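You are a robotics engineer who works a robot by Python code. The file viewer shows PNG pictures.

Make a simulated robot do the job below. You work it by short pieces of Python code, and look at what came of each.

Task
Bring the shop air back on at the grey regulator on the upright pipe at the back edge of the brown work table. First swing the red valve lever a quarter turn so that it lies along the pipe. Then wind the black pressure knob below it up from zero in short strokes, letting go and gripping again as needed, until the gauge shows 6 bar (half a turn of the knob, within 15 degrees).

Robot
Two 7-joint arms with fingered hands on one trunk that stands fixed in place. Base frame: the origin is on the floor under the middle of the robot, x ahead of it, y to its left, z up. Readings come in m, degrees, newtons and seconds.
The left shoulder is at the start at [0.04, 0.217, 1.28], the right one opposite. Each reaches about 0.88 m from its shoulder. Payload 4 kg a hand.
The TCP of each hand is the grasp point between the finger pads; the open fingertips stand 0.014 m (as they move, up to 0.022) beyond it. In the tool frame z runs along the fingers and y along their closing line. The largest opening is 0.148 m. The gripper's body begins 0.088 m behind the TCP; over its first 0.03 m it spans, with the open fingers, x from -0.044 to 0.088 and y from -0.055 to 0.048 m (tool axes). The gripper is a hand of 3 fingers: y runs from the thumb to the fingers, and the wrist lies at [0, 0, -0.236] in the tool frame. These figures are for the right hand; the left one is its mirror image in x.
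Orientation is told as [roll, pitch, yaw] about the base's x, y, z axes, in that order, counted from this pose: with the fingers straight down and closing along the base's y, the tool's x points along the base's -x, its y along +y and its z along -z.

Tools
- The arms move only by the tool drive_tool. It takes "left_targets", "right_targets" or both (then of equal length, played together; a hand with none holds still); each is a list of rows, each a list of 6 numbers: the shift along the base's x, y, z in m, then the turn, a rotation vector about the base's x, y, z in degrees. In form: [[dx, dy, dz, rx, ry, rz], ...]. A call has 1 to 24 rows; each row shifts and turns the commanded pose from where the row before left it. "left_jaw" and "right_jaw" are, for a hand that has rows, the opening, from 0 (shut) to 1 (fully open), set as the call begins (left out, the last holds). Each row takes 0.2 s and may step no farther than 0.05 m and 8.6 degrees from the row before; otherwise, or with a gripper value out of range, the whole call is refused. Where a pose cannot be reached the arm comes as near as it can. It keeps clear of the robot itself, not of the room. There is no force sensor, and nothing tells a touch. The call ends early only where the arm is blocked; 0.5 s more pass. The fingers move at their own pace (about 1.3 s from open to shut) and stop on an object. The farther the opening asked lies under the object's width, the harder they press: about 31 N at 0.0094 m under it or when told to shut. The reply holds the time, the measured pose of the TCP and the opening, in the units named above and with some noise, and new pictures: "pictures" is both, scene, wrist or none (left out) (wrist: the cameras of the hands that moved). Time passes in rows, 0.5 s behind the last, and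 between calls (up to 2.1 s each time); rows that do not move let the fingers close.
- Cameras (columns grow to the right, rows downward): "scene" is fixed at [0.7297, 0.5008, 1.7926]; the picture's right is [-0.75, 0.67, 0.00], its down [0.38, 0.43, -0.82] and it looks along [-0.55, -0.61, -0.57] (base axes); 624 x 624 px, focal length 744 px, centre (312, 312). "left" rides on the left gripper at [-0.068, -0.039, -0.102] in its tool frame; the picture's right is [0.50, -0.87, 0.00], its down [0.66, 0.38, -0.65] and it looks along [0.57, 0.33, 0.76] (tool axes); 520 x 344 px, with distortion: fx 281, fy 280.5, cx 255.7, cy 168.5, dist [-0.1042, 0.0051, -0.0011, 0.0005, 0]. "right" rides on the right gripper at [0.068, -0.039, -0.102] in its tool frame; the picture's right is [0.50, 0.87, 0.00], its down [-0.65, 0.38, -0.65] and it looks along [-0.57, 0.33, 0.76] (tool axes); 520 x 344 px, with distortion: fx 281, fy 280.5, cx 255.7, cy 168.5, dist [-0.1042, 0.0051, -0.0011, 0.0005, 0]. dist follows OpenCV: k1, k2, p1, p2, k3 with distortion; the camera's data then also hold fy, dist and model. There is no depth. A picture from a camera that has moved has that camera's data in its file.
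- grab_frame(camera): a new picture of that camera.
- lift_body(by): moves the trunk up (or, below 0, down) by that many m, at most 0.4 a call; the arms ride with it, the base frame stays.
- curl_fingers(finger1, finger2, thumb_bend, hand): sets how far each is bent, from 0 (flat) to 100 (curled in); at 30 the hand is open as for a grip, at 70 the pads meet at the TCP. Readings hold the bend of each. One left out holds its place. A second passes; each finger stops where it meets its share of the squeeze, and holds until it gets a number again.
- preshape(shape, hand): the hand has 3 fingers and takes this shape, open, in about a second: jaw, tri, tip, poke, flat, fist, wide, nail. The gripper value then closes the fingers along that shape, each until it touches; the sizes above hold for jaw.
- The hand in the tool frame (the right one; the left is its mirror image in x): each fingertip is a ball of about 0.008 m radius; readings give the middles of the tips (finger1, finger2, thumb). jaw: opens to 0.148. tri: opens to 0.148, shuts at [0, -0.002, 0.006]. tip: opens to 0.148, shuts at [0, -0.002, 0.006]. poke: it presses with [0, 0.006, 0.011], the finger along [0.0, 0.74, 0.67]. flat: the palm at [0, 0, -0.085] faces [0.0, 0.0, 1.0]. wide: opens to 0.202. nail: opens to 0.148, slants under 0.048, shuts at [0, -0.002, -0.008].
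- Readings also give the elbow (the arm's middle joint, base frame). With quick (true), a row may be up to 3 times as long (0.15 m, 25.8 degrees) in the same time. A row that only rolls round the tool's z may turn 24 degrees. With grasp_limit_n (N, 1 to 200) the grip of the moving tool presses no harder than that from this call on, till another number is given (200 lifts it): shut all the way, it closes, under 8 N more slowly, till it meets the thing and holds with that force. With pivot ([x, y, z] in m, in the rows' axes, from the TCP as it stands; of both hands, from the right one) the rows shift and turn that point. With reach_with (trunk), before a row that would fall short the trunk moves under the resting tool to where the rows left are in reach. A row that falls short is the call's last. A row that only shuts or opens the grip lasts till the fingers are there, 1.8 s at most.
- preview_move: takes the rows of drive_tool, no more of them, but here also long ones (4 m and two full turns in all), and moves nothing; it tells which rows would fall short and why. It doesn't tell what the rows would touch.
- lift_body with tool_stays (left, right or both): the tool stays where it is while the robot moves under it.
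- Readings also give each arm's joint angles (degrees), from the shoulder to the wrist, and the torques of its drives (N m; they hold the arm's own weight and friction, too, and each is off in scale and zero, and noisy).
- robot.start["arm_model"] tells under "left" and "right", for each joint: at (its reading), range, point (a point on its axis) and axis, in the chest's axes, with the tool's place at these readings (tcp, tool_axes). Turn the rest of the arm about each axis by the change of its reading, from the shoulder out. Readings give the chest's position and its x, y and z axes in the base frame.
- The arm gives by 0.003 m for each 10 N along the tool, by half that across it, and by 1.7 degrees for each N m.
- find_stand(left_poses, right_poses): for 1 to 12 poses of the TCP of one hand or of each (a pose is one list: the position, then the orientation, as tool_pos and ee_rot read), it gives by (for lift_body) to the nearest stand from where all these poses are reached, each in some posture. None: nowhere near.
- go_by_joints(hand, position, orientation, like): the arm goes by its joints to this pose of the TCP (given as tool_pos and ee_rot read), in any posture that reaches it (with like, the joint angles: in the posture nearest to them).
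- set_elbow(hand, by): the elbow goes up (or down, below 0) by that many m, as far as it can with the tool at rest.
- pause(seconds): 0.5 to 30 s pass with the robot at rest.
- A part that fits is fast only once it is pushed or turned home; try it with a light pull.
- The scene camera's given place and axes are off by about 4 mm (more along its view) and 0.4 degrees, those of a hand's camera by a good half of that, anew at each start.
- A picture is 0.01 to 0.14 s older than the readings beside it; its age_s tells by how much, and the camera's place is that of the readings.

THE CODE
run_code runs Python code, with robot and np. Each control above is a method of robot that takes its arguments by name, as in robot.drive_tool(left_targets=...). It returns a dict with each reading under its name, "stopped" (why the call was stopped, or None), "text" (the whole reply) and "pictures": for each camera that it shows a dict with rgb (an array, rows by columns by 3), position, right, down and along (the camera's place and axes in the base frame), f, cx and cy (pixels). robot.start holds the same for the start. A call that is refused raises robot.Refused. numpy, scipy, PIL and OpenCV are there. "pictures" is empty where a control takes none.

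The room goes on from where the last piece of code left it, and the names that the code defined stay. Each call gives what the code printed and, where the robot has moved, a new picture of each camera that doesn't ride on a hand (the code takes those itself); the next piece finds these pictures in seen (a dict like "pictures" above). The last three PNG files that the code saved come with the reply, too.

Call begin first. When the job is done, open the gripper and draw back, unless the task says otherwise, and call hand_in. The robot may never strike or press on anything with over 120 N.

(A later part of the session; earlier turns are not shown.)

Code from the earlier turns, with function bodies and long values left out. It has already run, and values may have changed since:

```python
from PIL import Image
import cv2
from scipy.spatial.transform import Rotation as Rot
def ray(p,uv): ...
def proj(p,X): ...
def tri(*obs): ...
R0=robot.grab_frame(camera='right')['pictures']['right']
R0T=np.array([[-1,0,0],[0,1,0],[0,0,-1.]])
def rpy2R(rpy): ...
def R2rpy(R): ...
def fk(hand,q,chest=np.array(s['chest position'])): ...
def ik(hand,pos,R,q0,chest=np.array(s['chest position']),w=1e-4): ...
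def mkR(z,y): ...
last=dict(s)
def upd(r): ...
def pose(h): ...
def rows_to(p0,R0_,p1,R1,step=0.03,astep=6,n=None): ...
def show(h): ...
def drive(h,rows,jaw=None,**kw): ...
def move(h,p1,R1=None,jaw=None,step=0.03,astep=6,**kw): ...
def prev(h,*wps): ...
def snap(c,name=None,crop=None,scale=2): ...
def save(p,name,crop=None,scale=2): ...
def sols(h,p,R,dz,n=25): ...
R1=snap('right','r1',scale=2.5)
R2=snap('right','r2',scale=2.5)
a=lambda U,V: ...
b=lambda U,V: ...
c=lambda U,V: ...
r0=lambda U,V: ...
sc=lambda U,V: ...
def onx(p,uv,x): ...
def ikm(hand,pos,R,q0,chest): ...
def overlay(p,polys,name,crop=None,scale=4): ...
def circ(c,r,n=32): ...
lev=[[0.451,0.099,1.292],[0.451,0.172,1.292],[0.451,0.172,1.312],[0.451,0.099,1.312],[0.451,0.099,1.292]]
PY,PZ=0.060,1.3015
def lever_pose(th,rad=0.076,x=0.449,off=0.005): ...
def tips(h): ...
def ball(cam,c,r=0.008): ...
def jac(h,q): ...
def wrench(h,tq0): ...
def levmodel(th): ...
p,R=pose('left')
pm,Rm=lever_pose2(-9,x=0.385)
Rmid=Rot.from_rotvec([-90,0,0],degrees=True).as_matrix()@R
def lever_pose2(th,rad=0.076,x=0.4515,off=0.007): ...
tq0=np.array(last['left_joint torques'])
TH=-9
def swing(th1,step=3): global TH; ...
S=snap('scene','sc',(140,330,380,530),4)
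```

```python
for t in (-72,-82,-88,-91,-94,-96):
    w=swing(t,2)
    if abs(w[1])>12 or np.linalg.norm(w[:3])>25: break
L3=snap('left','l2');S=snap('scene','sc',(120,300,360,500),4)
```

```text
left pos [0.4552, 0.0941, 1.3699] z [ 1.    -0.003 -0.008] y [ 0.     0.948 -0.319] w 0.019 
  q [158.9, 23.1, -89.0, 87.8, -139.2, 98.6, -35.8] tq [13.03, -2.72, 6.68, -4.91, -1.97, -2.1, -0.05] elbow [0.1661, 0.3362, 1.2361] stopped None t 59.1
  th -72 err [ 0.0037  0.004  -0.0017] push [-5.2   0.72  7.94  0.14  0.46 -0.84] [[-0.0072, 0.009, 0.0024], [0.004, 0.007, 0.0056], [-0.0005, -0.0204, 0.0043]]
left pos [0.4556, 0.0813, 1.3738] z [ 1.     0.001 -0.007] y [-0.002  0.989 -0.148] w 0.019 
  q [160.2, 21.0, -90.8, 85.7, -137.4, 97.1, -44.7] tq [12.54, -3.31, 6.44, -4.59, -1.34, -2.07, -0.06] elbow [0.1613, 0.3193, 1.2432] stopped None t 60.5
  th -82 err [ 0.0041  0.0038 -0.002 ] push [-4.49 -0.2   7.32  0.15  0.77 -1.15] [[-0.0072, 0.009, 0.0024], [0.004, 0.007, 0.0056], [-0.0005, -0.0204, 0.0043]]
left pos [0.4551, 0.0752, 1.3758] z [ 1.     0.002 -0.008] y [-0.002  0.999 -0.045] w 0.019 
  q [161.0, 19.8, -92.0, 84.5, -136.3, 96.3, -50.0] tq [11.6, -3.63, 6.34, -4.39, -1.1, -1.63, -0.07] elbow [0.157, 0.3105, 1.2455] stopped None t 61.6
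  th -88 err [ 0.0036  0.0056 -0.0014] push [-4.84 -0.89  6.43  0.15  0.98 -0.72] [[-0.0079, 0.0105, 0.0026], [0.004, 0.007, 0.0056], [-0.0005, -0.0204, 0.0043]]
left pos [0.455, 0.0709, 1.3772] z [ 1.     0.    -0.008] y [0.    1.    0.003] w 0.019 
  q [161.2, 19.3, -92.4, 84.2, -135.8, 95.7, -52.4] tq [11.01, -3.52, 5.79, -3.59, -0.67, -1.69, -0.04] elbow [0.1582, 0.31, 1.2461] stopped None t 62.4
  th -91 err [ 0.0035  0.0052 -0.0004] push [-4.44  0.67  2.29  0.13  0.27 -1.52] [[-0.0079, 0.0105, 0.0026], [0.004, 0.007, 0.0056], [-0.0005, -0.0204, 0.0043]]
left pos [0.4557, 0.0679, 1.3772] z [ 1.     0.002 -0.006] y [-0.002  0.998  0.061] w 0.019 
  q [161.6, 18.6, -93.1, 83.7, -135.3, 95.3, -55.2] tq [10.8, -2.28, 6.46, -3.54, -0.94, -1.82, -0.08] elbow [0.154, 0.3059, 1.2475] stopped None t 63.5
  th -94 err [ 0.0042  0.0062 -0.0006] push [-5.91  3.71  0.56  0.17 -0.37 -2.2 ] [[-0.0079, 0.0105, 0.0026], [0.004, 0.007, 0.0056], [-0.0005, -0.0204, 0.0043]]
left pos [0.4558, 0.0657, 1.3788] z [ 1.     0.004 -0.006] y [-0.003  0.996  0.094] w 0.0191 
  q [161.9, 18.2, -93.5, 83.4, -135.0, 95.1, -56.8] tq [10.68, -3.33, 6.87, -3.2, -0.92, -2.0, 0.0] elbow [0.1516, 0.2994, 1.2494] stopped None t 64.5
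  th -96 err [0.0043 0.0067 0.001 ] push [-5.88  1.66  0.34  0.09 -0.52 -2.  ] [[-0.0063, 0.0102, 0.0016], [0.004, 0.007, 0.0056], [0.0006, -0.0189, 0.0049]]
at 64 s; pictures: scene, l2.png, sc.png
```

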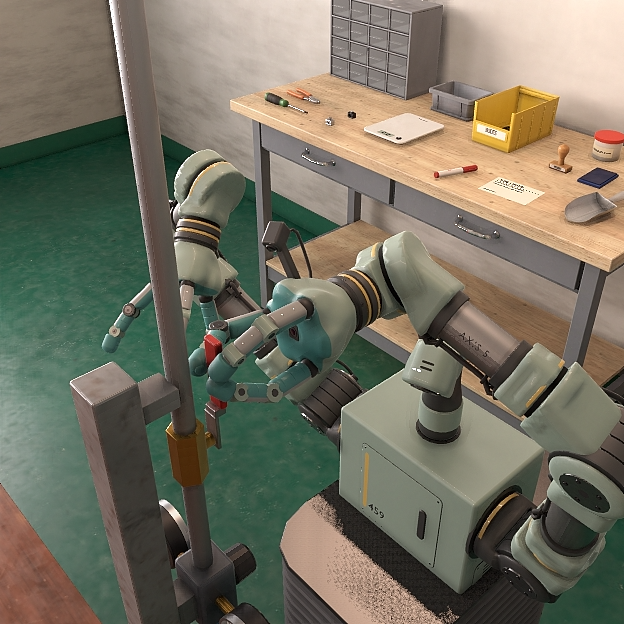

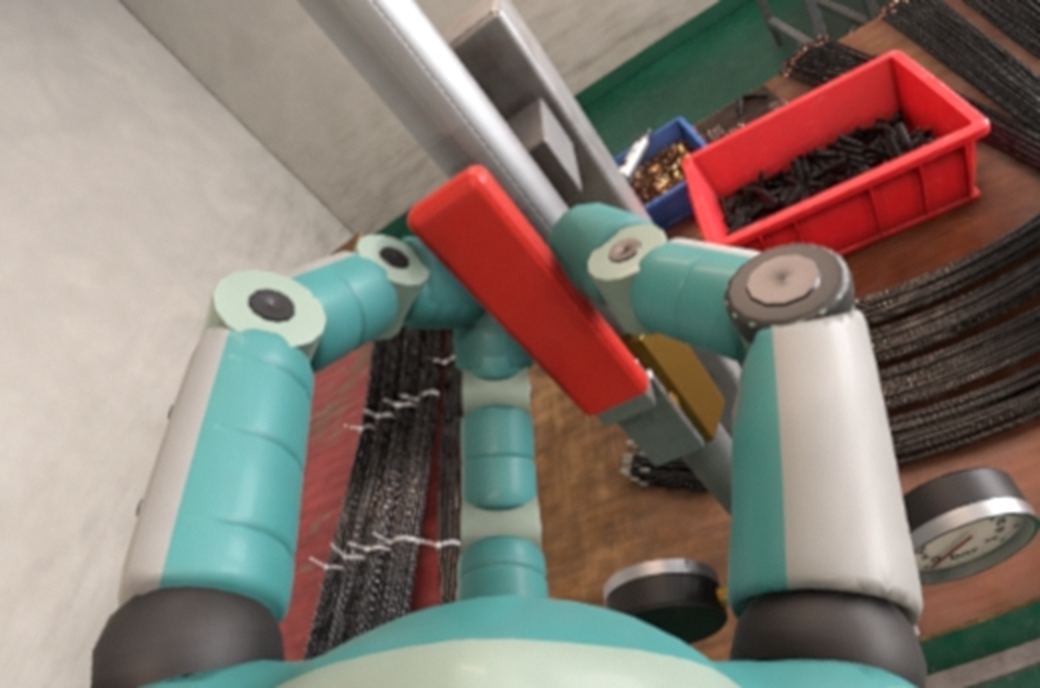

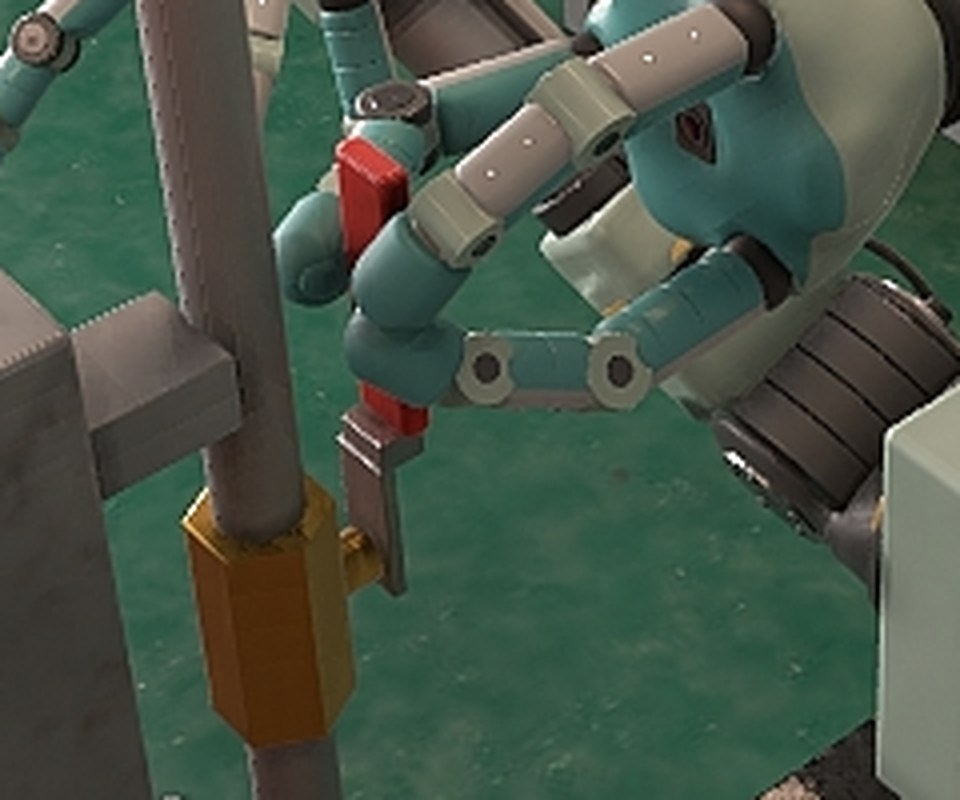

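```python
R5=robot.grab_frame(camera='right')['pictures']['right']
pipe=[[[0.492,0.0612,z] for z in np.linspace(1.1,1.6,11)]]
overlay(S,levmodel(-90)+pipe,'a',(160,310,270,480),6)
overlay(L3,levmodel(-90)+pipe,'b',(130,0,400,270),4)
```

```text
at 64 s; pictures: a.png, b.png
```

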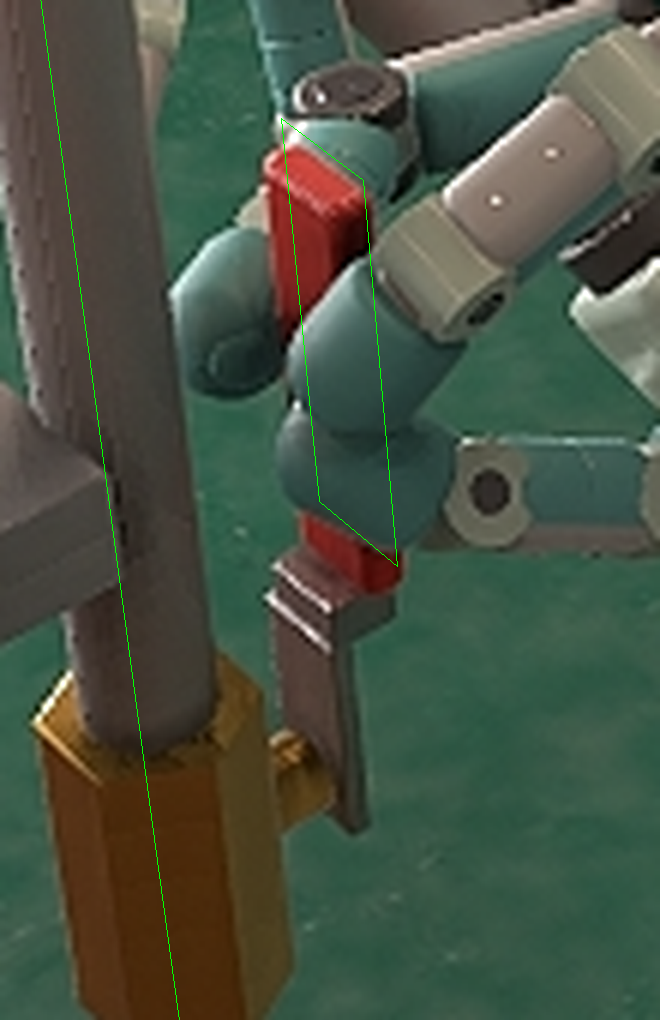

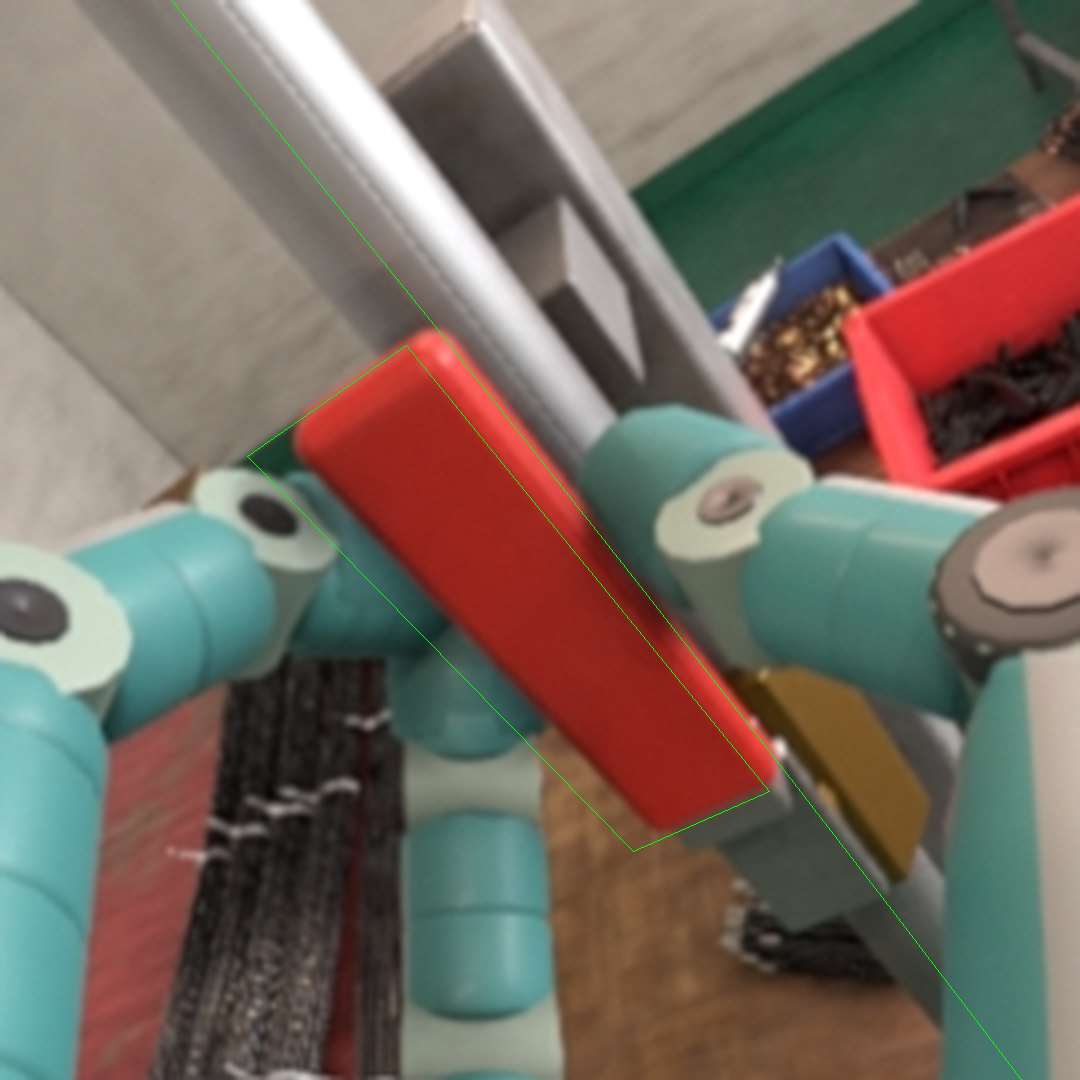

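```python
def redtop(P):
    im=P['rgb'][320:370,195:235].astype(float);m=(im[...,0]>1.8*im[...,1])&(im[...,0]>90)
    m[26:]=False;ys,xs=np.nonzero(m);return round(xs.mean()+195,2),round(ys.mean()+320,2),m.sum()
Sa=S;print(redtop(Sa))
swing(-98,2);Sb=robot.grab_frame(camera='scene')['pictures']['scene'];print(redtop(Sb))
swing(-92,2)
drive('left',[[0]*6]*3,jaw=0.5);show('left')
p,R=pose('left');move('left',[0.37,p[1],p[2]],step=0.012)
S=robot.grab_frame(camera='scene')['pictures']['scene'];print(redtop(S))
cr=(160,310,270,480)
im=np.hstack([P['rgb'][cr[1]:cr[3],cr[0]:cr[2]] for P in (Sa,Sb,S)]);Image.fromarray(im).resize((im.shape[1]*4,im.shape[0]*4),Image.LANCZOS).save('a.png')
L4=snap('left','l2')
```

```text
(np.float64(211.11), np.float64(340.93), np.int64(132))
left pos [0.4556, 0.0654, 1.3784] z [ 1.     0.004 -0.01 ] y [-0.003  0.992  0.125] w 0.019 
  q [162.0, 18.0, -93.6, 82.9, -134.4, 94.8, -58.8] tq [11.73, -5.04, 7.46, -2.69, -0.71, -2.43, -0.09] elbow [0.152, 0.3004, 1.2496] stopped None t 65.1
  th -98 err [0.0041 0.009  0.0007] push [-6.46 -1.42  1.41  0.18 -0.32 -1.9 ] [[-0.0057, 0.0115, 0.0023], [0.004, 0.007, 0.0056], [0.0006, -0.0189, 0.0049]]
(np.float64(211.1), np.float64(340.91), np.int64(130))
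left pos [0.4553, 0.0661, 1.3774] z [ 1.    -0.002 -0.008] y [0.002 0.999 0.036] w 0.019 
  q [161.5, 18.8, -92.9, 83.7, -135.3, 95.3, -53.9] tq [10.83, -0.38, 5.77, -3.91, -1.1, -1.1, 0.11] elbow [0.1525, 0.3066, 1.2455] stopped None t 66.2
  th -92 err [ 0.0038  0.0018 -0.0003] push [-7.32  7.35 -1.79 -0.02 -0.75 -2.12] [[-0.0066, 0.0088, 0.002], [0.004, 0.007, 0.0056], [0.0006, -0.0189, 0.0049]]
left pos [0.451, 0.0651, 1.3769] z [ 1.    -0.002 -0.006] y [0.002 0.999 0.034] w 0.0746 
  q [161.5, 18.9, -92.7, 84.1, -135.2, 95.4, -53.7] tq [5.91, 0.74, 2.31, -4.39, -0.9, -0.61, 0.05] elbow [0.153, 0.3077, 1.2491] stopped None t 68.2
left pos [0.3696, 0.0654, 1.3782] z [ 1.    -0.002 -0.006] y [0.002 0.999 0.034] w 0.0746 
  q [168.0, 20.6, -88.4, 90.1, -134.3, 105.6, -55.8] tq [4.58, 0.51, 1.8, -4.35, -0.8, -0.49, 0.11] elbow [0.1135, 0.318, 1.2544] stopped None t 70.3
(np.float64(211.44), np.float64(341.04), np.int64(135))
at 70 s; pictures: scene, a.png, l2.png
```

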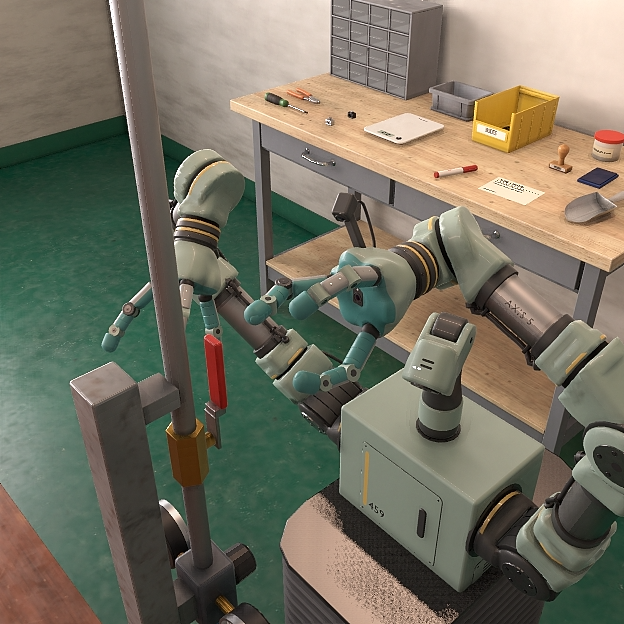

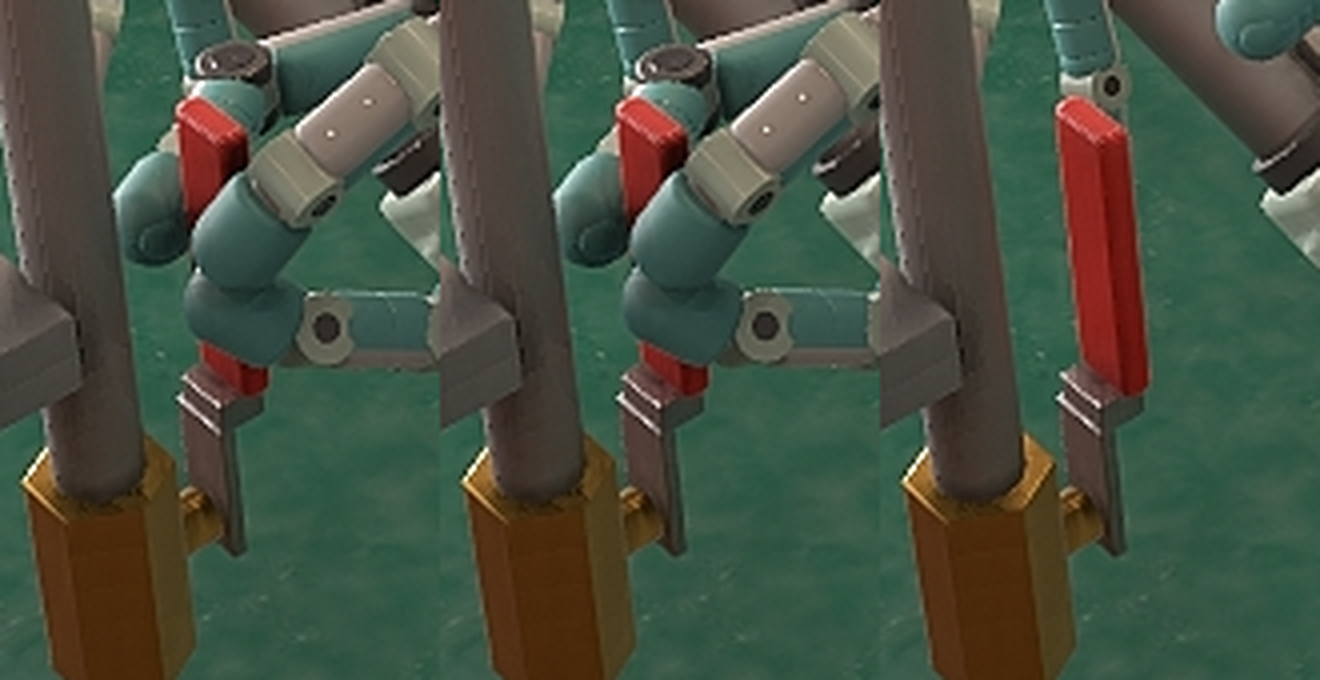

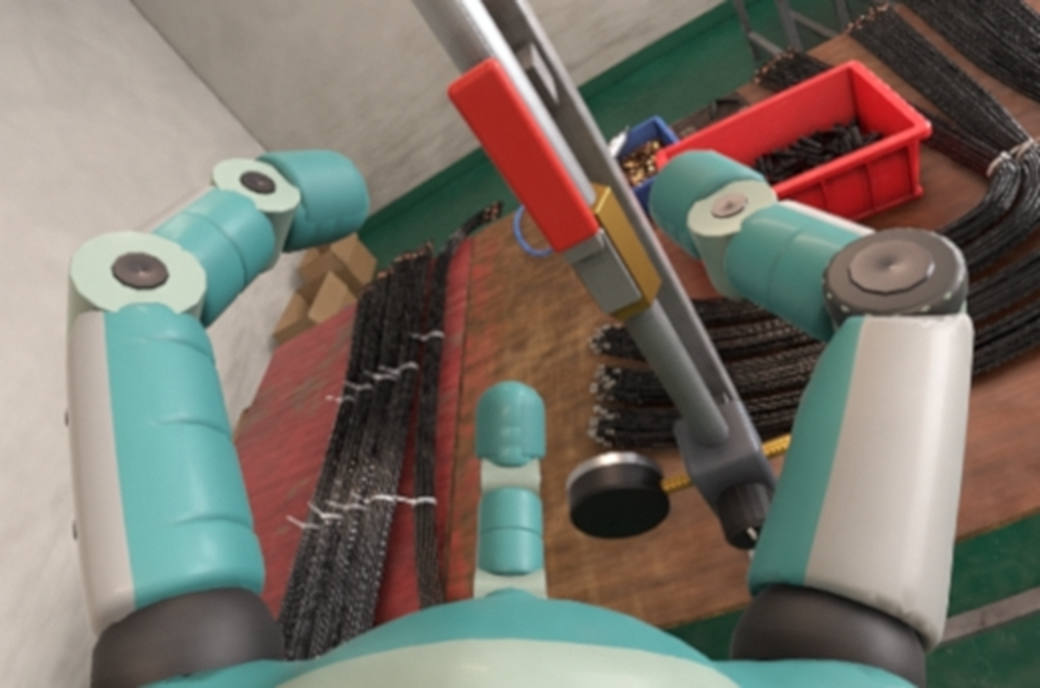

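```python
KY,KZ=0.062,1.102
def knob_pose(roll,x=0.443):
    return np.array([x,KY,KZ]),Rot.from_rotvec([roll,0,0],degrees=True).as_matrix()@mkR((1,0,0),(0,1,0))
prev('left',([0.40,0.062,1.30],knob_pose(0)[1]),([0.40,0.062,1.20],knob_pose(0)[1]),knob_pose(0,0.40),knob_pose(0),knob_pose(-45),knob_pose(45),knob_pose(0,0.40))
ch=np.array(last['chest position'])
for dz in (0,-0.07,0.07):
  q=np.array(last['left_joint angles'])
  for p,R in [([0.40,0.062,1.25],knob_pose(0)[1]),knob_pose(0,0.40),knob_pose(0)]:
    q,e,m=ikm('left',np.array(p),R,q,ch+[0,0,dz]);print(dz,q.round(),round(e,4),round(m),fk('left',q,ch+[0,0,dz])[2][3:6].round(2).tolist())
```

```text
every row is in reach
left fingertips at the last pose, as now bent (base frame): [[0.406, 0.085, 1.141], [0.406, 0.083, 1.063], [0.406, 0.016, 1.102]]
0 [ 158.   25.  -89.  118. -148.  112.  -34.] 0.0001 12 [[0.16, 0.34, 1.23], [0.17, 0.25, 1.26], [0.16, 0.06, 1.25]]
0 [ 158.   19. -102.  143. -156.  117.   -4.] 0.0004 1 [[0.17, 0.3, 1.24], [0.18, 0.22, 1.21], [0.16, 0.06, 1.1]]
0 [ 156.   19. -110.  138. -160.  109.   -2.] 0.0003 4 [[0.19, 0.31, 1.23], [0.21, 0.22, 1.21], [0.21, 0.06, 1.1]]
-0.07 [ 159.   23.  -85.  103. -145.  110.  -47.] 0.0001 11 [[0.16, 0.33, 1.17], [0.17, 0.25, 1.21], [0.16, 0.06, 1.25]]
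-0.07 [ 158.   24.  -94.  132. -152.  115.  -20.] 0.0002 12 [[0.17, 0.33, 1.16], [0.18, 0.24, 1.16], [0.16, 0.06, 1.1]]
-0.07 [ 156.   24. -100.  128. -154.  107.  -18.] 0.0002 10 [[0.18, 0.34, 1.16], [0.2, 0.24, 1.16], [0.21, 0.06, 1.1]]
0.07 [ 158.   24.  -94.  131. -151.  114.  -21.] 0.0002 12 [[0.17, 0.34, 1.3], [0.18, 0.24, 1.3], [0.16, 0.06, 1.25]]
0.07 [ 162.    6. -112.  144. -147.  112.   15.] 0.1617 0 [[0.16, 0.23, 1.33], [0.18, 0.15, 1.27], [0.17, 0.03, 1.13]]
0.07 [ 159.    8. -121.  144. -161.  108.   18.] 0.056 0 [[0.19, 0.24, 1.32], [0.21, 0.17, 1.26], [0.21, 0.05, 1.11]]
at 70 s; pictures: scene
```

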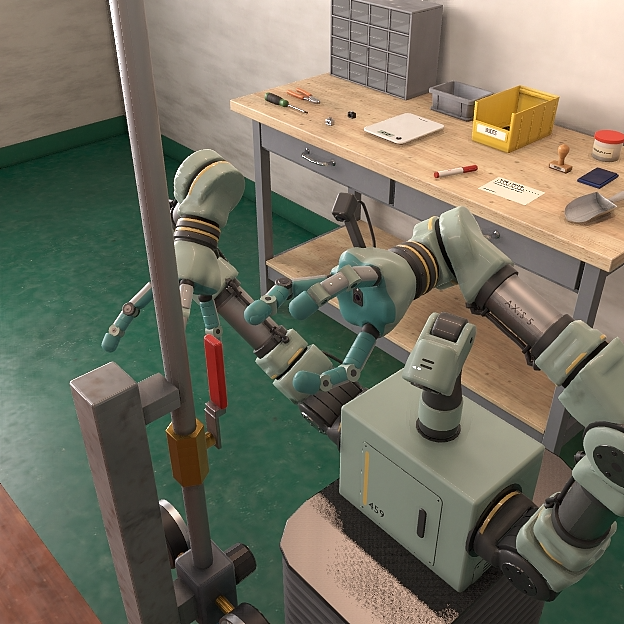

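```python
upd(robot.lift_body(by=-0.06));show('left')
move('left',[0.395,0.062,1.27],knob_pose(0)[1],step=0.02)
move('left',*knob_pose(0,0.395),step=0.02)
Rp=Rot.from_rotvec([0,0,15],degrees=True).as_matrix()@Rot.from_rotvec([0,-48,0],degrees=True).as_matrix()@R0T
pp=np.array([0.37,-0.16,1.12])
prev('right',(pp,Rp))
move('right',pp,Rp)
L5=snap('left','l2');R6=snap('right','r2')
```

```text
left pos [0.3699, 0.0647, 1.3189] z [ 1.    -0.005 -0.006] y [0.005 0.999 0.034] w 0.0746 
  q [167.9, 20.6, -88.2, 90.1, -134.6, 105.9, -55.8] tq [3.48, 0.29, 1.56, -4.84, -0.91, -0.58, 0.06] elbow [0.1138, 0.3176, 1.1964] stopped None t 71.8
left pos [0.3948, 0.0607, 1.2699] z [ 1.    -0.002  0.002] y [ 0.002  1.    -0.   ] w 0.0746 
  q [164.0, 22.4, -89.3, 100.8, -139.4, 106.1, -44.9] tq [4.82, 0.11, 2.62, -5.0, -0.91, -0.54, 0.04] elbow [0.136, 0.3317, 1.1877] stopped None t 72.9
left pos [0.3946, 0.0622, 1.1012] z [1.    0.003 0.   ] y [-0.003  1.    -0.   ] w 0.0746 
  q [159.0, 23.1, -94.6, 134.4, -151.7, 116.1, -17.5] tq [5.18, -0.84, 2.78, -5.22, -0.75, -0.16, -0.01] elbow [0.1709, 0.3333, 1.1757] stopped None t 75.3
every row is in reach
right fingertips at the last pose, as now bent (base frame): [[0.317, -0.131, 1.063], [0.409, -0.106, 1.169], [0.395, -0.238, 1.116]]
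right pos [0.369, -0.1617, 1.1209] z [ 0.717  0.19  -0.67 ] y [-0.258  0.966 -0.001] w 0.1479 
  q [154.1, 40.8, -81.5, 102.2, -107.9, 118.3, 105.6] tq [7.73, -5.68, 1.79, -4.97, -0.6, -0.49, 0.03] elbow [0.1656, -0.4317, 1.1208] stopped None t 76.6
at 77 s; pictures: scene, l2.png, r2.png
```

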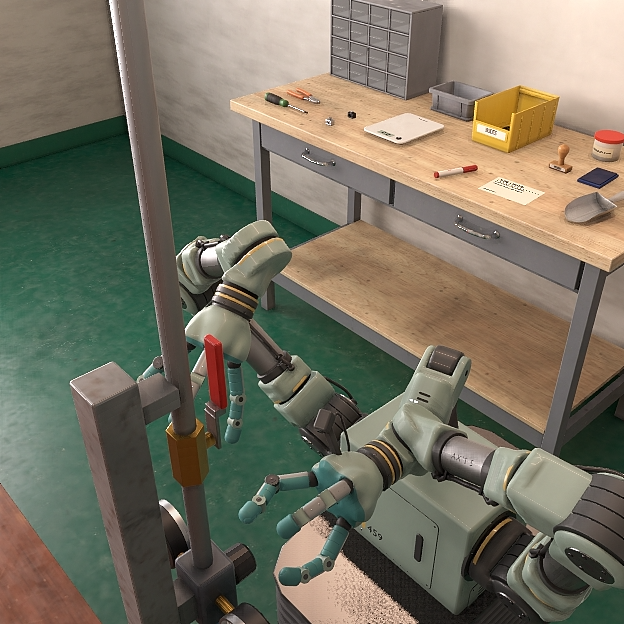

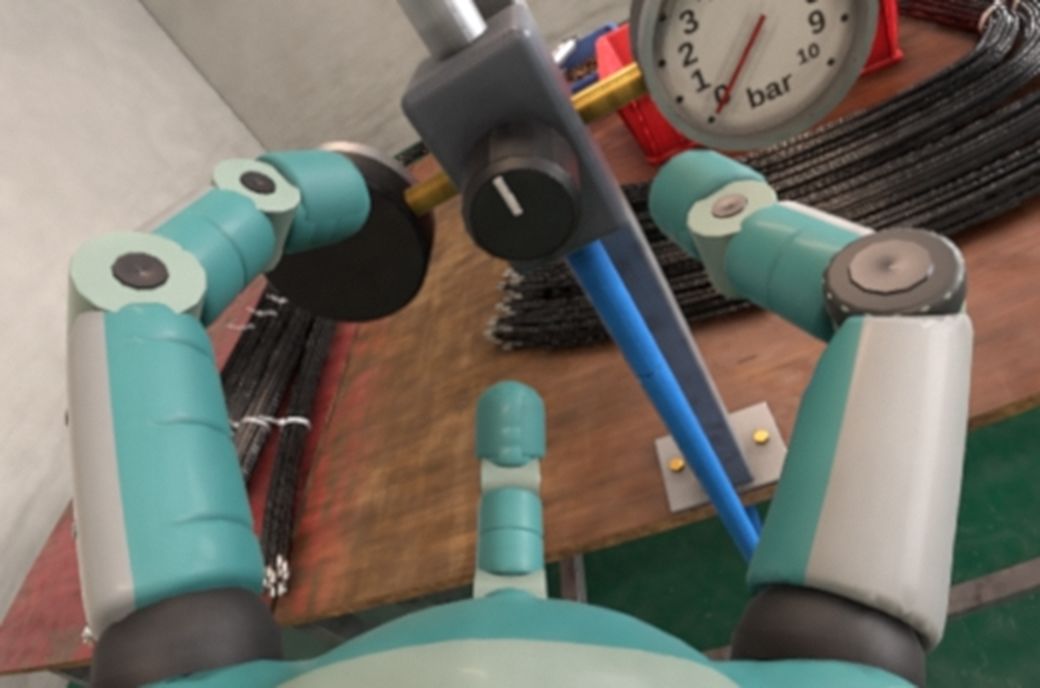

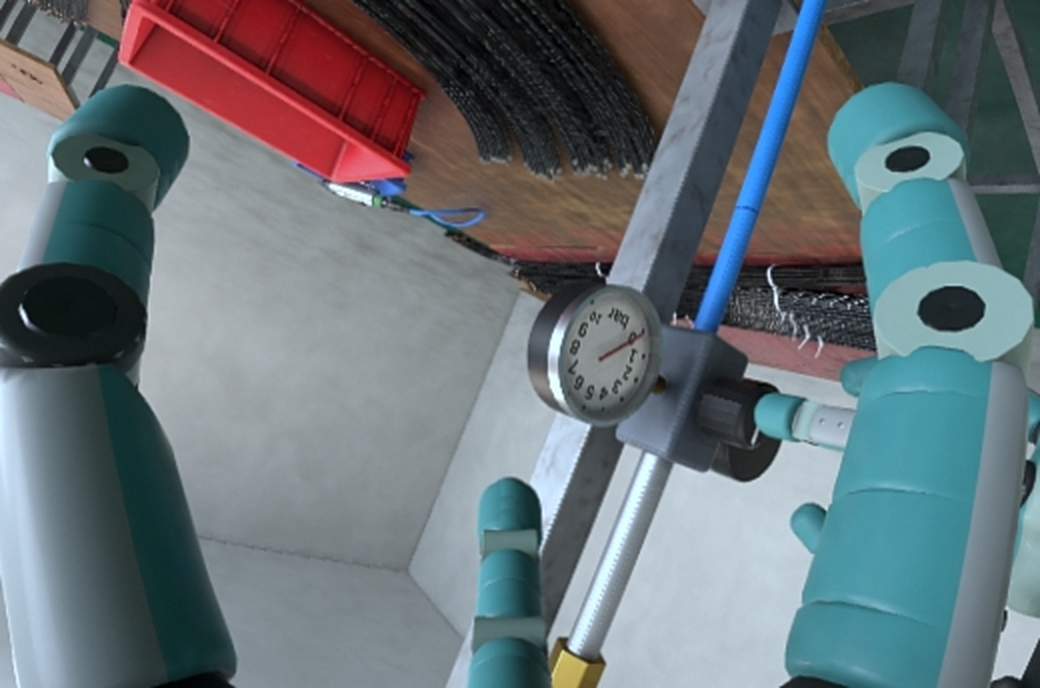

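```python
def rect(p,c,half,n=500):
    # frontal view (as seen from the robot) of plane x=c[0]
    g=np.linspace(-half,half,n);Y,Z=np.meshgrid(c[1]-g,c[2]-g)
    uv=proj(p,np.stack([np.full(Y.size,c[0]),Y.ravel(),Z.ravel()],1)).reshape(n,n,2).astype(np.float32)-0.5
    return cv2.remap(p['rgb'],uv[...,0],uv[...,1],cv2.INTER_CUBIC)
print(tri((L5,(259.5,106.5)),(R2,a(503,402)),(R1,b(595,305))))
print('mark',tri((L5,(253.7,97.7)),(R2,a(490,472)),(R1,b(587,355)),(R0,r0(552,322))))
print('needle root',tri((R2,(601/2.5,269/2.5)),(R6,(300,179.8)),(L5,(382,8)),(R1,(623/2.5,73/2.5))))
print('dot0',tri((R2,(684/2.5,240/2.5)),(L5,(355.5,60))))
ims=[rect(P,[0.434,KY,KZ],0.03,400) for P in (L5,R2,R1)]
ims=[np.clip((i/255.)**0.55*255,0,255).astype(np.uint8) for i in ims]
for i in ims: cv2.circle(i,(200,200),int(0.016/0.03*200),(0,255,0));cv2.drawMarker(i,(200,200),(0,255,0))
Image.fromarray(np.hstack(ims)).save('a.png')
```

```text
(array([0.4296, 0.0573, 1.1043]), [0.0013, 0.0007, 0.0012])
mark (array([0.4331, 0.0598, 1.1096]), [0.0012, 0.0011, 0.0015, 0.0012])
needle root (array([ 0.477 , -0.0289,  1.1058]), [0.0009, 0.0012, 0.0016, 0.0013])
dot0 (array([ 0.4841, -0.0033,  1.0784]), [0.0004, 0.0004])
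at 77 s; pictures: a.png
```

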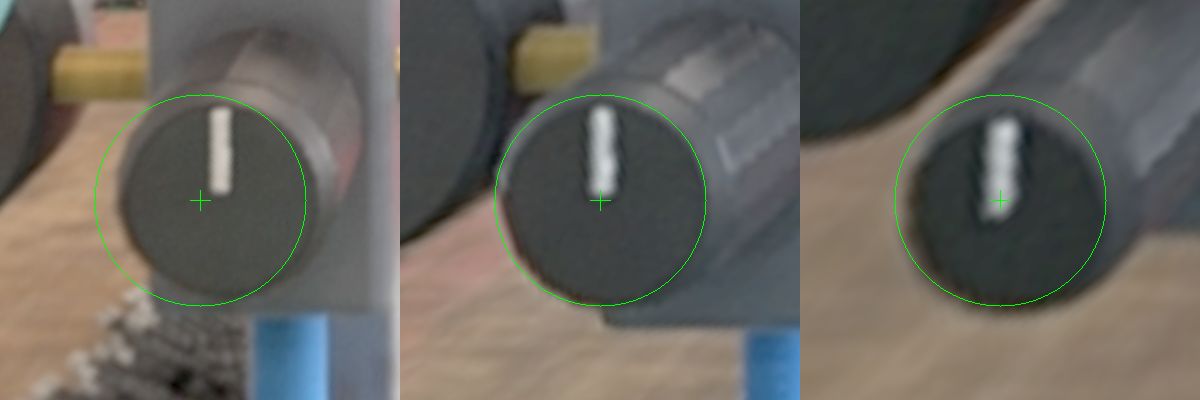

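```python
KY,KZ=0.0615,1.102
move('left',*knob_pose(-20,0.41),step=0.012)
move('left',*knob_pose(-20),step=0.008)
tq0=np.array(last['left_joint torques'])
L6=snap('left','l1')
drive('left',[[0]*6]*2,jaw=0.0,grasp_limit_n=15);upd(robot.pause(seconds=0.5));show('left');print(last['left_fingertips'],wrench('left',tq0))
L7=snap('left','l2');R7=snap('right','r2',(240,120,440,280),5)
```

```text
left pos [0.4104, 0.0623, 1.1009] z [1.    0.001 0.004] y [ 0.001  0.939 -0.344] w 0.0746 
  q [154.1, 23.5, -92.2, 133.0, -157.2, 119.9, -2.4] tq [6.34, 0.23, 2.88, -4.63, -0.94, -0.26, 0.09] elbow [0.1926, 0.3362, 1.1632] stopped None t 78.2
left pos [0.4423, 0.0607, 1.1036] z [1.    0.002 0.001] y [-0.001  0.939 -0.344] w 0.0746 
  q [150.4, 23.8, -93.7, 129.2, -160.4, 117.1, -4.3] tq [8.55, 0.08, 3.47, -5.35, -0.8, -0.38, -0.04] elbow [0.2125, 0.337, 1.1501] stopped None t 79.8
left pos [0.4427, 0.0607, 1.1039] z [1.    0.004 0.001] y [-0.003  0.939 -0.344] w 0.0334 
  q [150.4, 23.8, -93.7, 129.1, -160.4, 117.1, -4.3] tq [8.06, -0.45, 3.71, -4.31, -0.61, -0.23, -0.01] elbow [0.2125, 0.337, 1.1501] stopped None t 83.0
[[-0.0174, 0.01, 0.0051], [0.0241, 0.0146, 0.0045], [-0.0006, -0.023, 0.0047]] [-2.61 -0.02 -3.04 -0.03 -0.52  0.07]
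at 83 s; pictures: scene, l1.png, l2.png, r2.png
```

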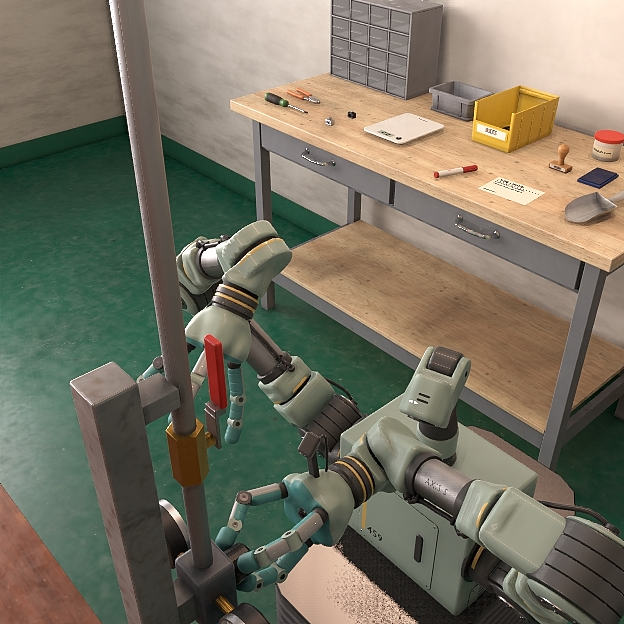

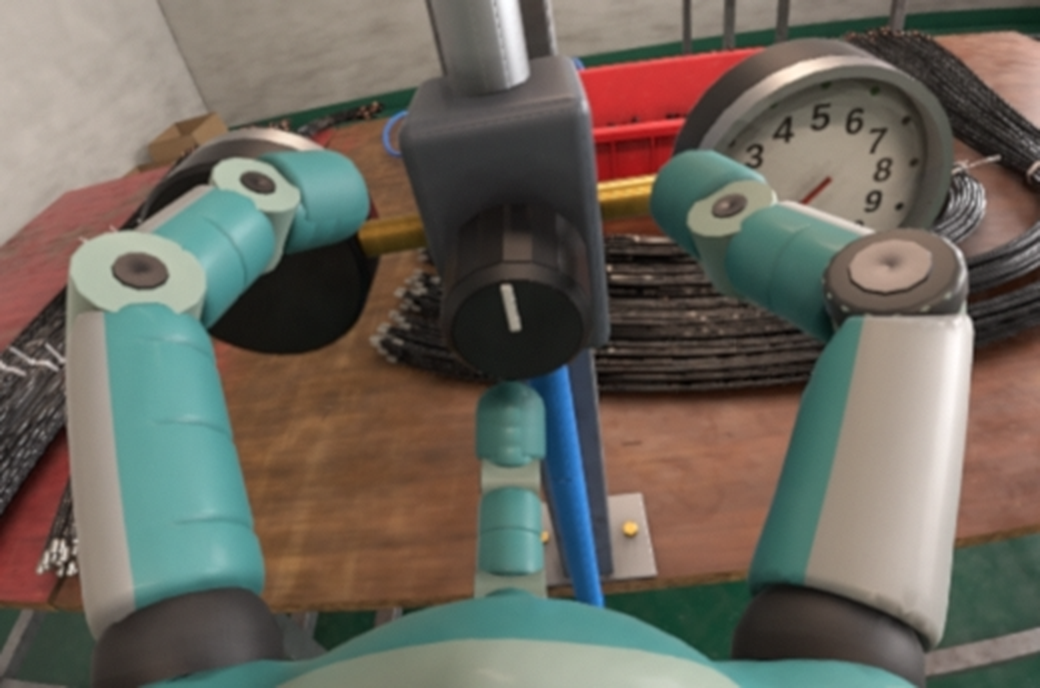

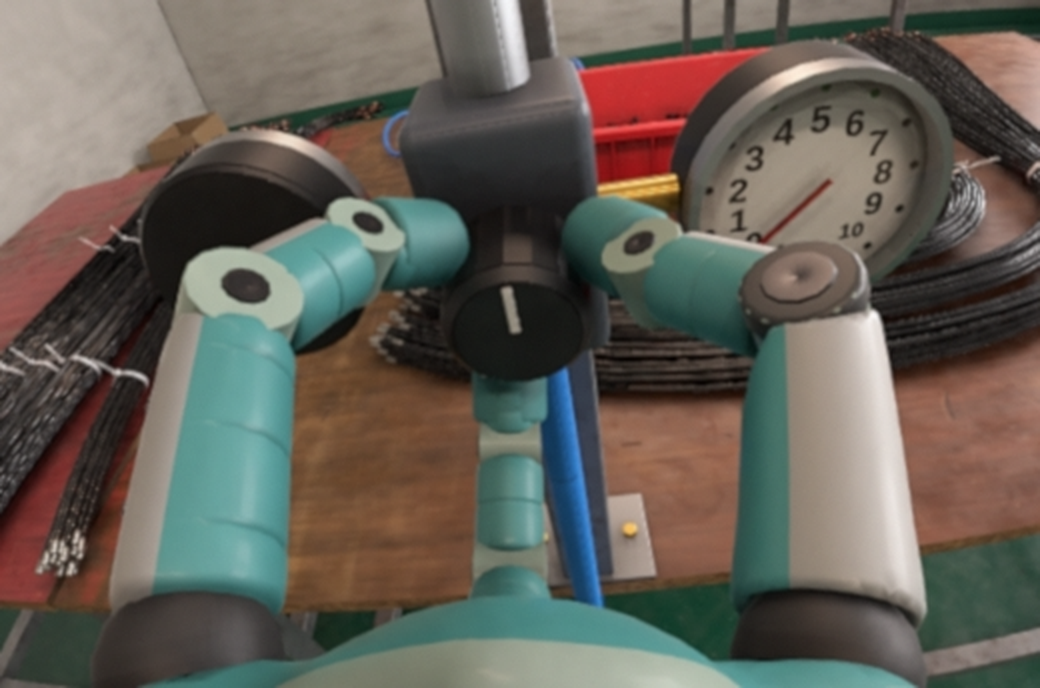

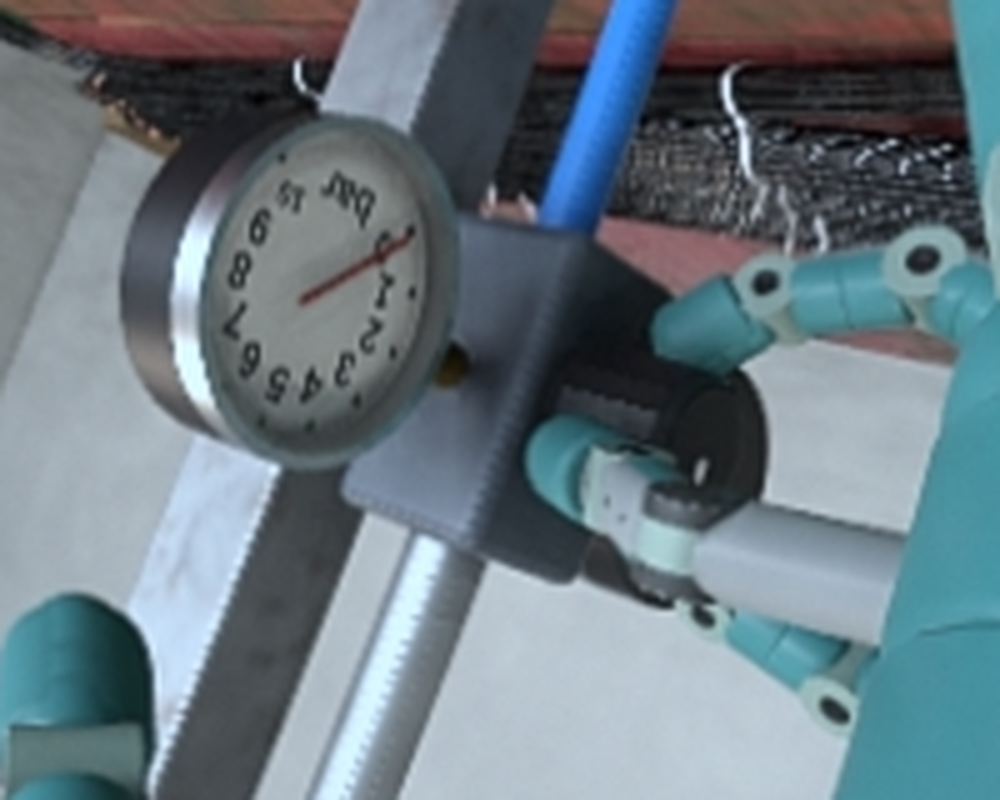

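```python
def readk(name='k'):
    Lp=robot.grab_frame(camera='left')['pictures']['left'];Rp_=robot.grab_frame(camera='right')['pictures']['right']
    k=rect(Lp,[0.434,KY-0.001,KZ],0.03,450);g=k.astype(float).mean(2)
    yy,xx=np.mgrid[:450,:450];inside=(xx-225)**2+(yy-225)**2<(0.0185/0.03*225)**2
    m=((k.min(2)>110)&(np.ptp(k.astype(int),axis=2)<35)&inside).astype(np.uint8)
    n,lab,st,ce=cv2.connectedComponentsWithStats(m);ang=None
    if n>1:
        j=1+np.argmax(st[1:,4]);P=np.stack([xx[lab==j],yy[lab==j]],1).astype(float);c_=P.mean(0)
        v=np.linalg.svd(P-c_,full_matrices=False)[2][0]
        if v@(c_-225)<0: v=-v
        ang=np.degrees(np.arctan2(v[0],-v[1]))
        ang=(ang+90)%360-90
    d=rect(Rp_,[0.480,-0.026,1.102],0.05,450);di=d.astype(float)
    m=(di[...,0]>1.5*di[...,1])&(di[...,0]>60)&((xx-225)**2+(yy-225)**2<150**2);na=None
    if m.sum()>50:
        P=np.stack([xx[m],yy[m]],1).astype(float);c_=P.mean(0);v=np.linalg.svd(P-c_,full_matrices=False)[2][0]
        if v@(c_-225)<0: v=-v
        na=np.degrees(np.arctan2(v[0],-v[1]))
    print('mark angle',ang,'needle angle',na,'bar',None if na is None else round((na+135)/27,2))
    Image.fromarray(np.hstack([k,d])).save(name+'.png');return Lp,Rp_
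readk('k0')
def turn(deg,piv,step=5):
    n=int(np.ceil(abs(deg)/step))
    drive('left',[[0,0,0,deg/n,0,0]]*n,pivot=[float(v) for v in piv]);show('left');print(last['left_fingertips'],wrench('left',tq0))
KC=np.array([0.443,0.0607,1.1005])
def piv():
    v=KC-pose('left')[0];v[0]=0;return v
turn(15,piv(),3)
_=readk('k1')
```

```text
mark angle 0.23382453194857078 needle angle None bar None
left pos [0.4426, 0.0605, 1.1033] z [ 1.     0.003 -0.002] y [-0.004  0.996 -0.089] w 0.0336 
  q [153.1, 23.5, -96.8, 128.9, -157.2, 112.9, -15.4] tq [7.15, -0.76, 2.34, -3.77, -0.01, 0.18, -0.08] elbow [0.2007, 0.3358, 1.1598] stopped None t 84.4
[[-0.0174, 0.01, 0.0051], [0.023, 0.0139, 0.0046], [-0.0006, -0.023, 0.0047]] [-1.43 -0.12 -6.31  0.04 -0.79  0.48]
mark angle 15.248141498308598 needle angle None bar None
at 85 s; pictures: scene, k0.png, k1.png
```

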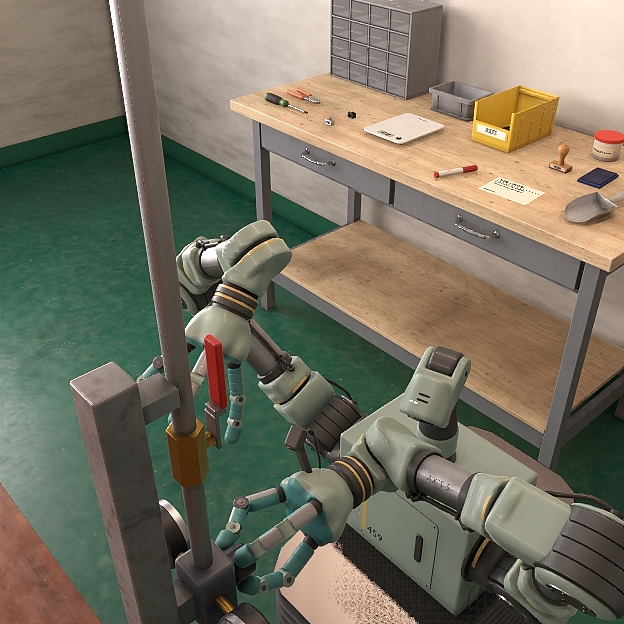

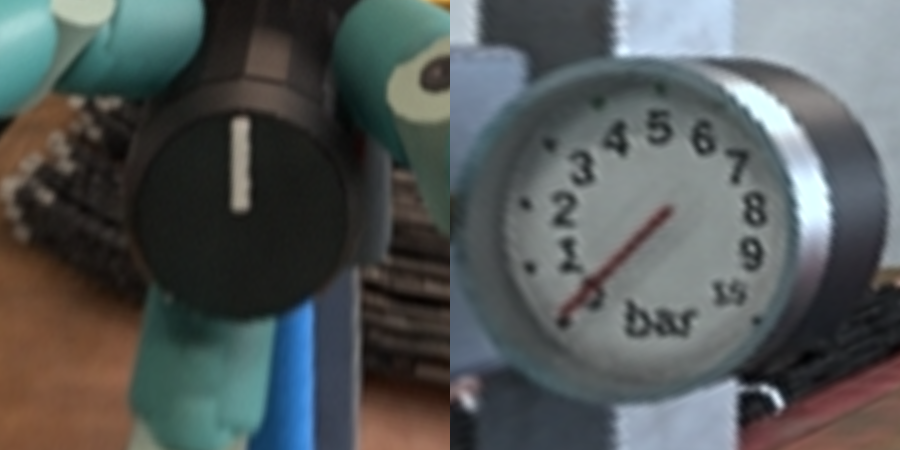

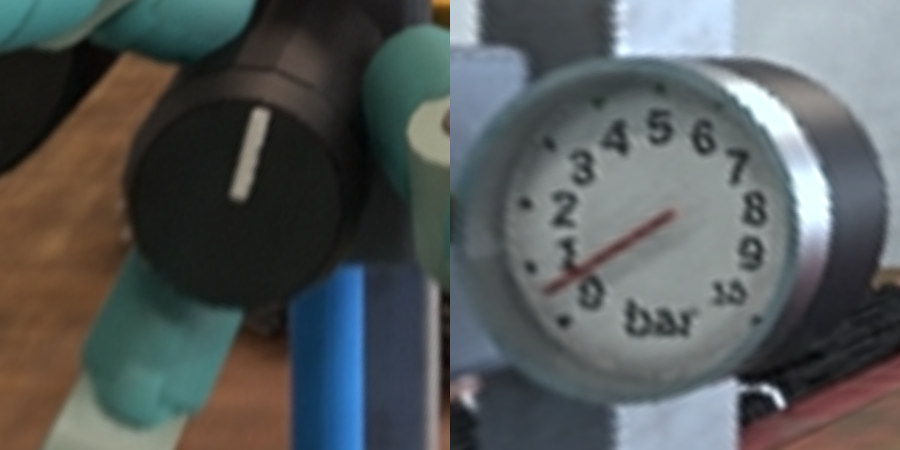

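```python
def readk(name='k'):
    Lp=robot.grab_frame(camera='left')['pictures']['left'];Rp_=robot.grab_frame(camera='right')['pictures']['right']
    k=rect(Lp,[0.434,KY-0.001,KZ],0.03,450)
    yy,xx=np.mgrid[:450,:450];inside=(xx-225)**2+(yy-225)**2<(0.0175/0.03*225)**2
    m=((k.min(2)>110)&(np.ptp(k.astype(int),axis=2)<35)&inside).astype(np.uint8)
    n,lab,st,ce=cv2.connectedComponentsWithStats(m);ang=None
    if n>1:
        j=1+np.argmax(st[1:,4]);P=np.stack([xx[lab==j],yy[lab==j]],1).astype(float);c_=P.mean(0)
        v=np.linalg.svd(P-c_,full_matrices=False)[2][0]
        if v@(c_-225)<0: v=-v
        ang=round((np.degrees(np.arctan2(v[0],-v[1]))+90)%360-90,1)
    d=rect(Rp_,[0.480,-0.0225,1.1025],0.05,450);di=d.astype(float)
    m=(di[...,0]-di[...,1]>12)&((xx-225)**2+(yy-225)**2<135**2);na=None
    if m.sum()>50:
        P=np.stack([xx[m],yy[m]],1).astype(float);c_=P.mean(0);v=np.linalg.svd(P-c_,full_matrices=False)[2][0]
        if v@(c_-225)<0: v=-v
        na=round(np.degrees(np.arctan2(v[0],-v[1])),1)
    print('mark angle',ang,'needle angle',na,'bar',None if na is None else round((na+135)/27,2))
    Image.fromarray(np.hstack([k,d])).save(name+'.png');return ang,na
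KY,KZ=0.061,1.1015
def regrip():
    drive('left',[[0]*6]*2,jaw=0.42)
    move('left',*knob_pose(-20),astep=8)
    drive('left',[[0]*6]*2,jaw=0.0,grasp_limit_n=15);upd(robot.pause(seconds=0.5));print('grip',last['left_gripper_width'],last['left_fingertips'])
turn(30,piv(),5);readk('k0')
regrip();readk('k1')
turn(45,piv(),5);readk('k2')
```

```text
left pos [0.442, 0.0586, 1.1024] z [1.    0.004 0.005] y [-0.006  0.909  0.416] w 0.0336 
  q [158.7, 22.2, -103.5, 129.1, -152.4, 105.1, -37.5] tq [6.51, -0.32, 1.94, -3.97, 0.15, 0.24, -0.1] elbow [0.1721, 0.3255, 1.1722] stopped None t 86.3
[[-0.0183, 0.0096, 0.005], [0.023, 0.0139, 0.0046], [-0.0006, -0.023, 0.0047]] [ 0.3   0.8  -5.84  0.06 -0.57  0.39]
mark angle 45.6 needle angle -95.5 bar 1.46
left pos [0.4426, 0.0596, 1.102] z [ 1.    -0.005 -0.008] y [ 0.002  0.941 -0.337] w 0.0637 
  q [150.4, 23.8, -93.9, 129.0, -159.5, 116.1, -4.3] tq [7.78, -0.84, 3.14, -4.98, -0.96, -0.26, 0.02] elbow [0.2126, 0.3358, 1.1507] stopped None t 89.8
grip 0.0343 [[-0.0203, 0.0112, 0.0053], [0.0219, 0.0132, 0.0049], [0.0001, -0.0232, 0.0044]]
mark angle 44.4 needle angle -95.3 bar 1.47
left pos [0.4417, 0.0576, 1.101] z [ 1.    -0.001 -0.003] y [0.002 0.904 0.427] w 0.0343 
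  q [159.0, 22.3, -103.8, 129.1, -151.6, 104.3, -37.7] tq [7.26, 0.54, 2.63, -4.54, -0.33, 0.0, -0.1] elbow [0.1707, 0.326, 1.1765] stopped None t 94.9
[[-0.0189, 0.0107, 0.0056], [0.0217, 0.0119, 0.0054], [0.0001, -0.0232, 0.0044]] [ 0.05  2.45 -3.04  0.06 -0.34 -0.19]
mark angle 88.0 needle angle -56.5 bar 2.91
at 95 s; pictures: scene, k0.png, k1.png, k2.png
```

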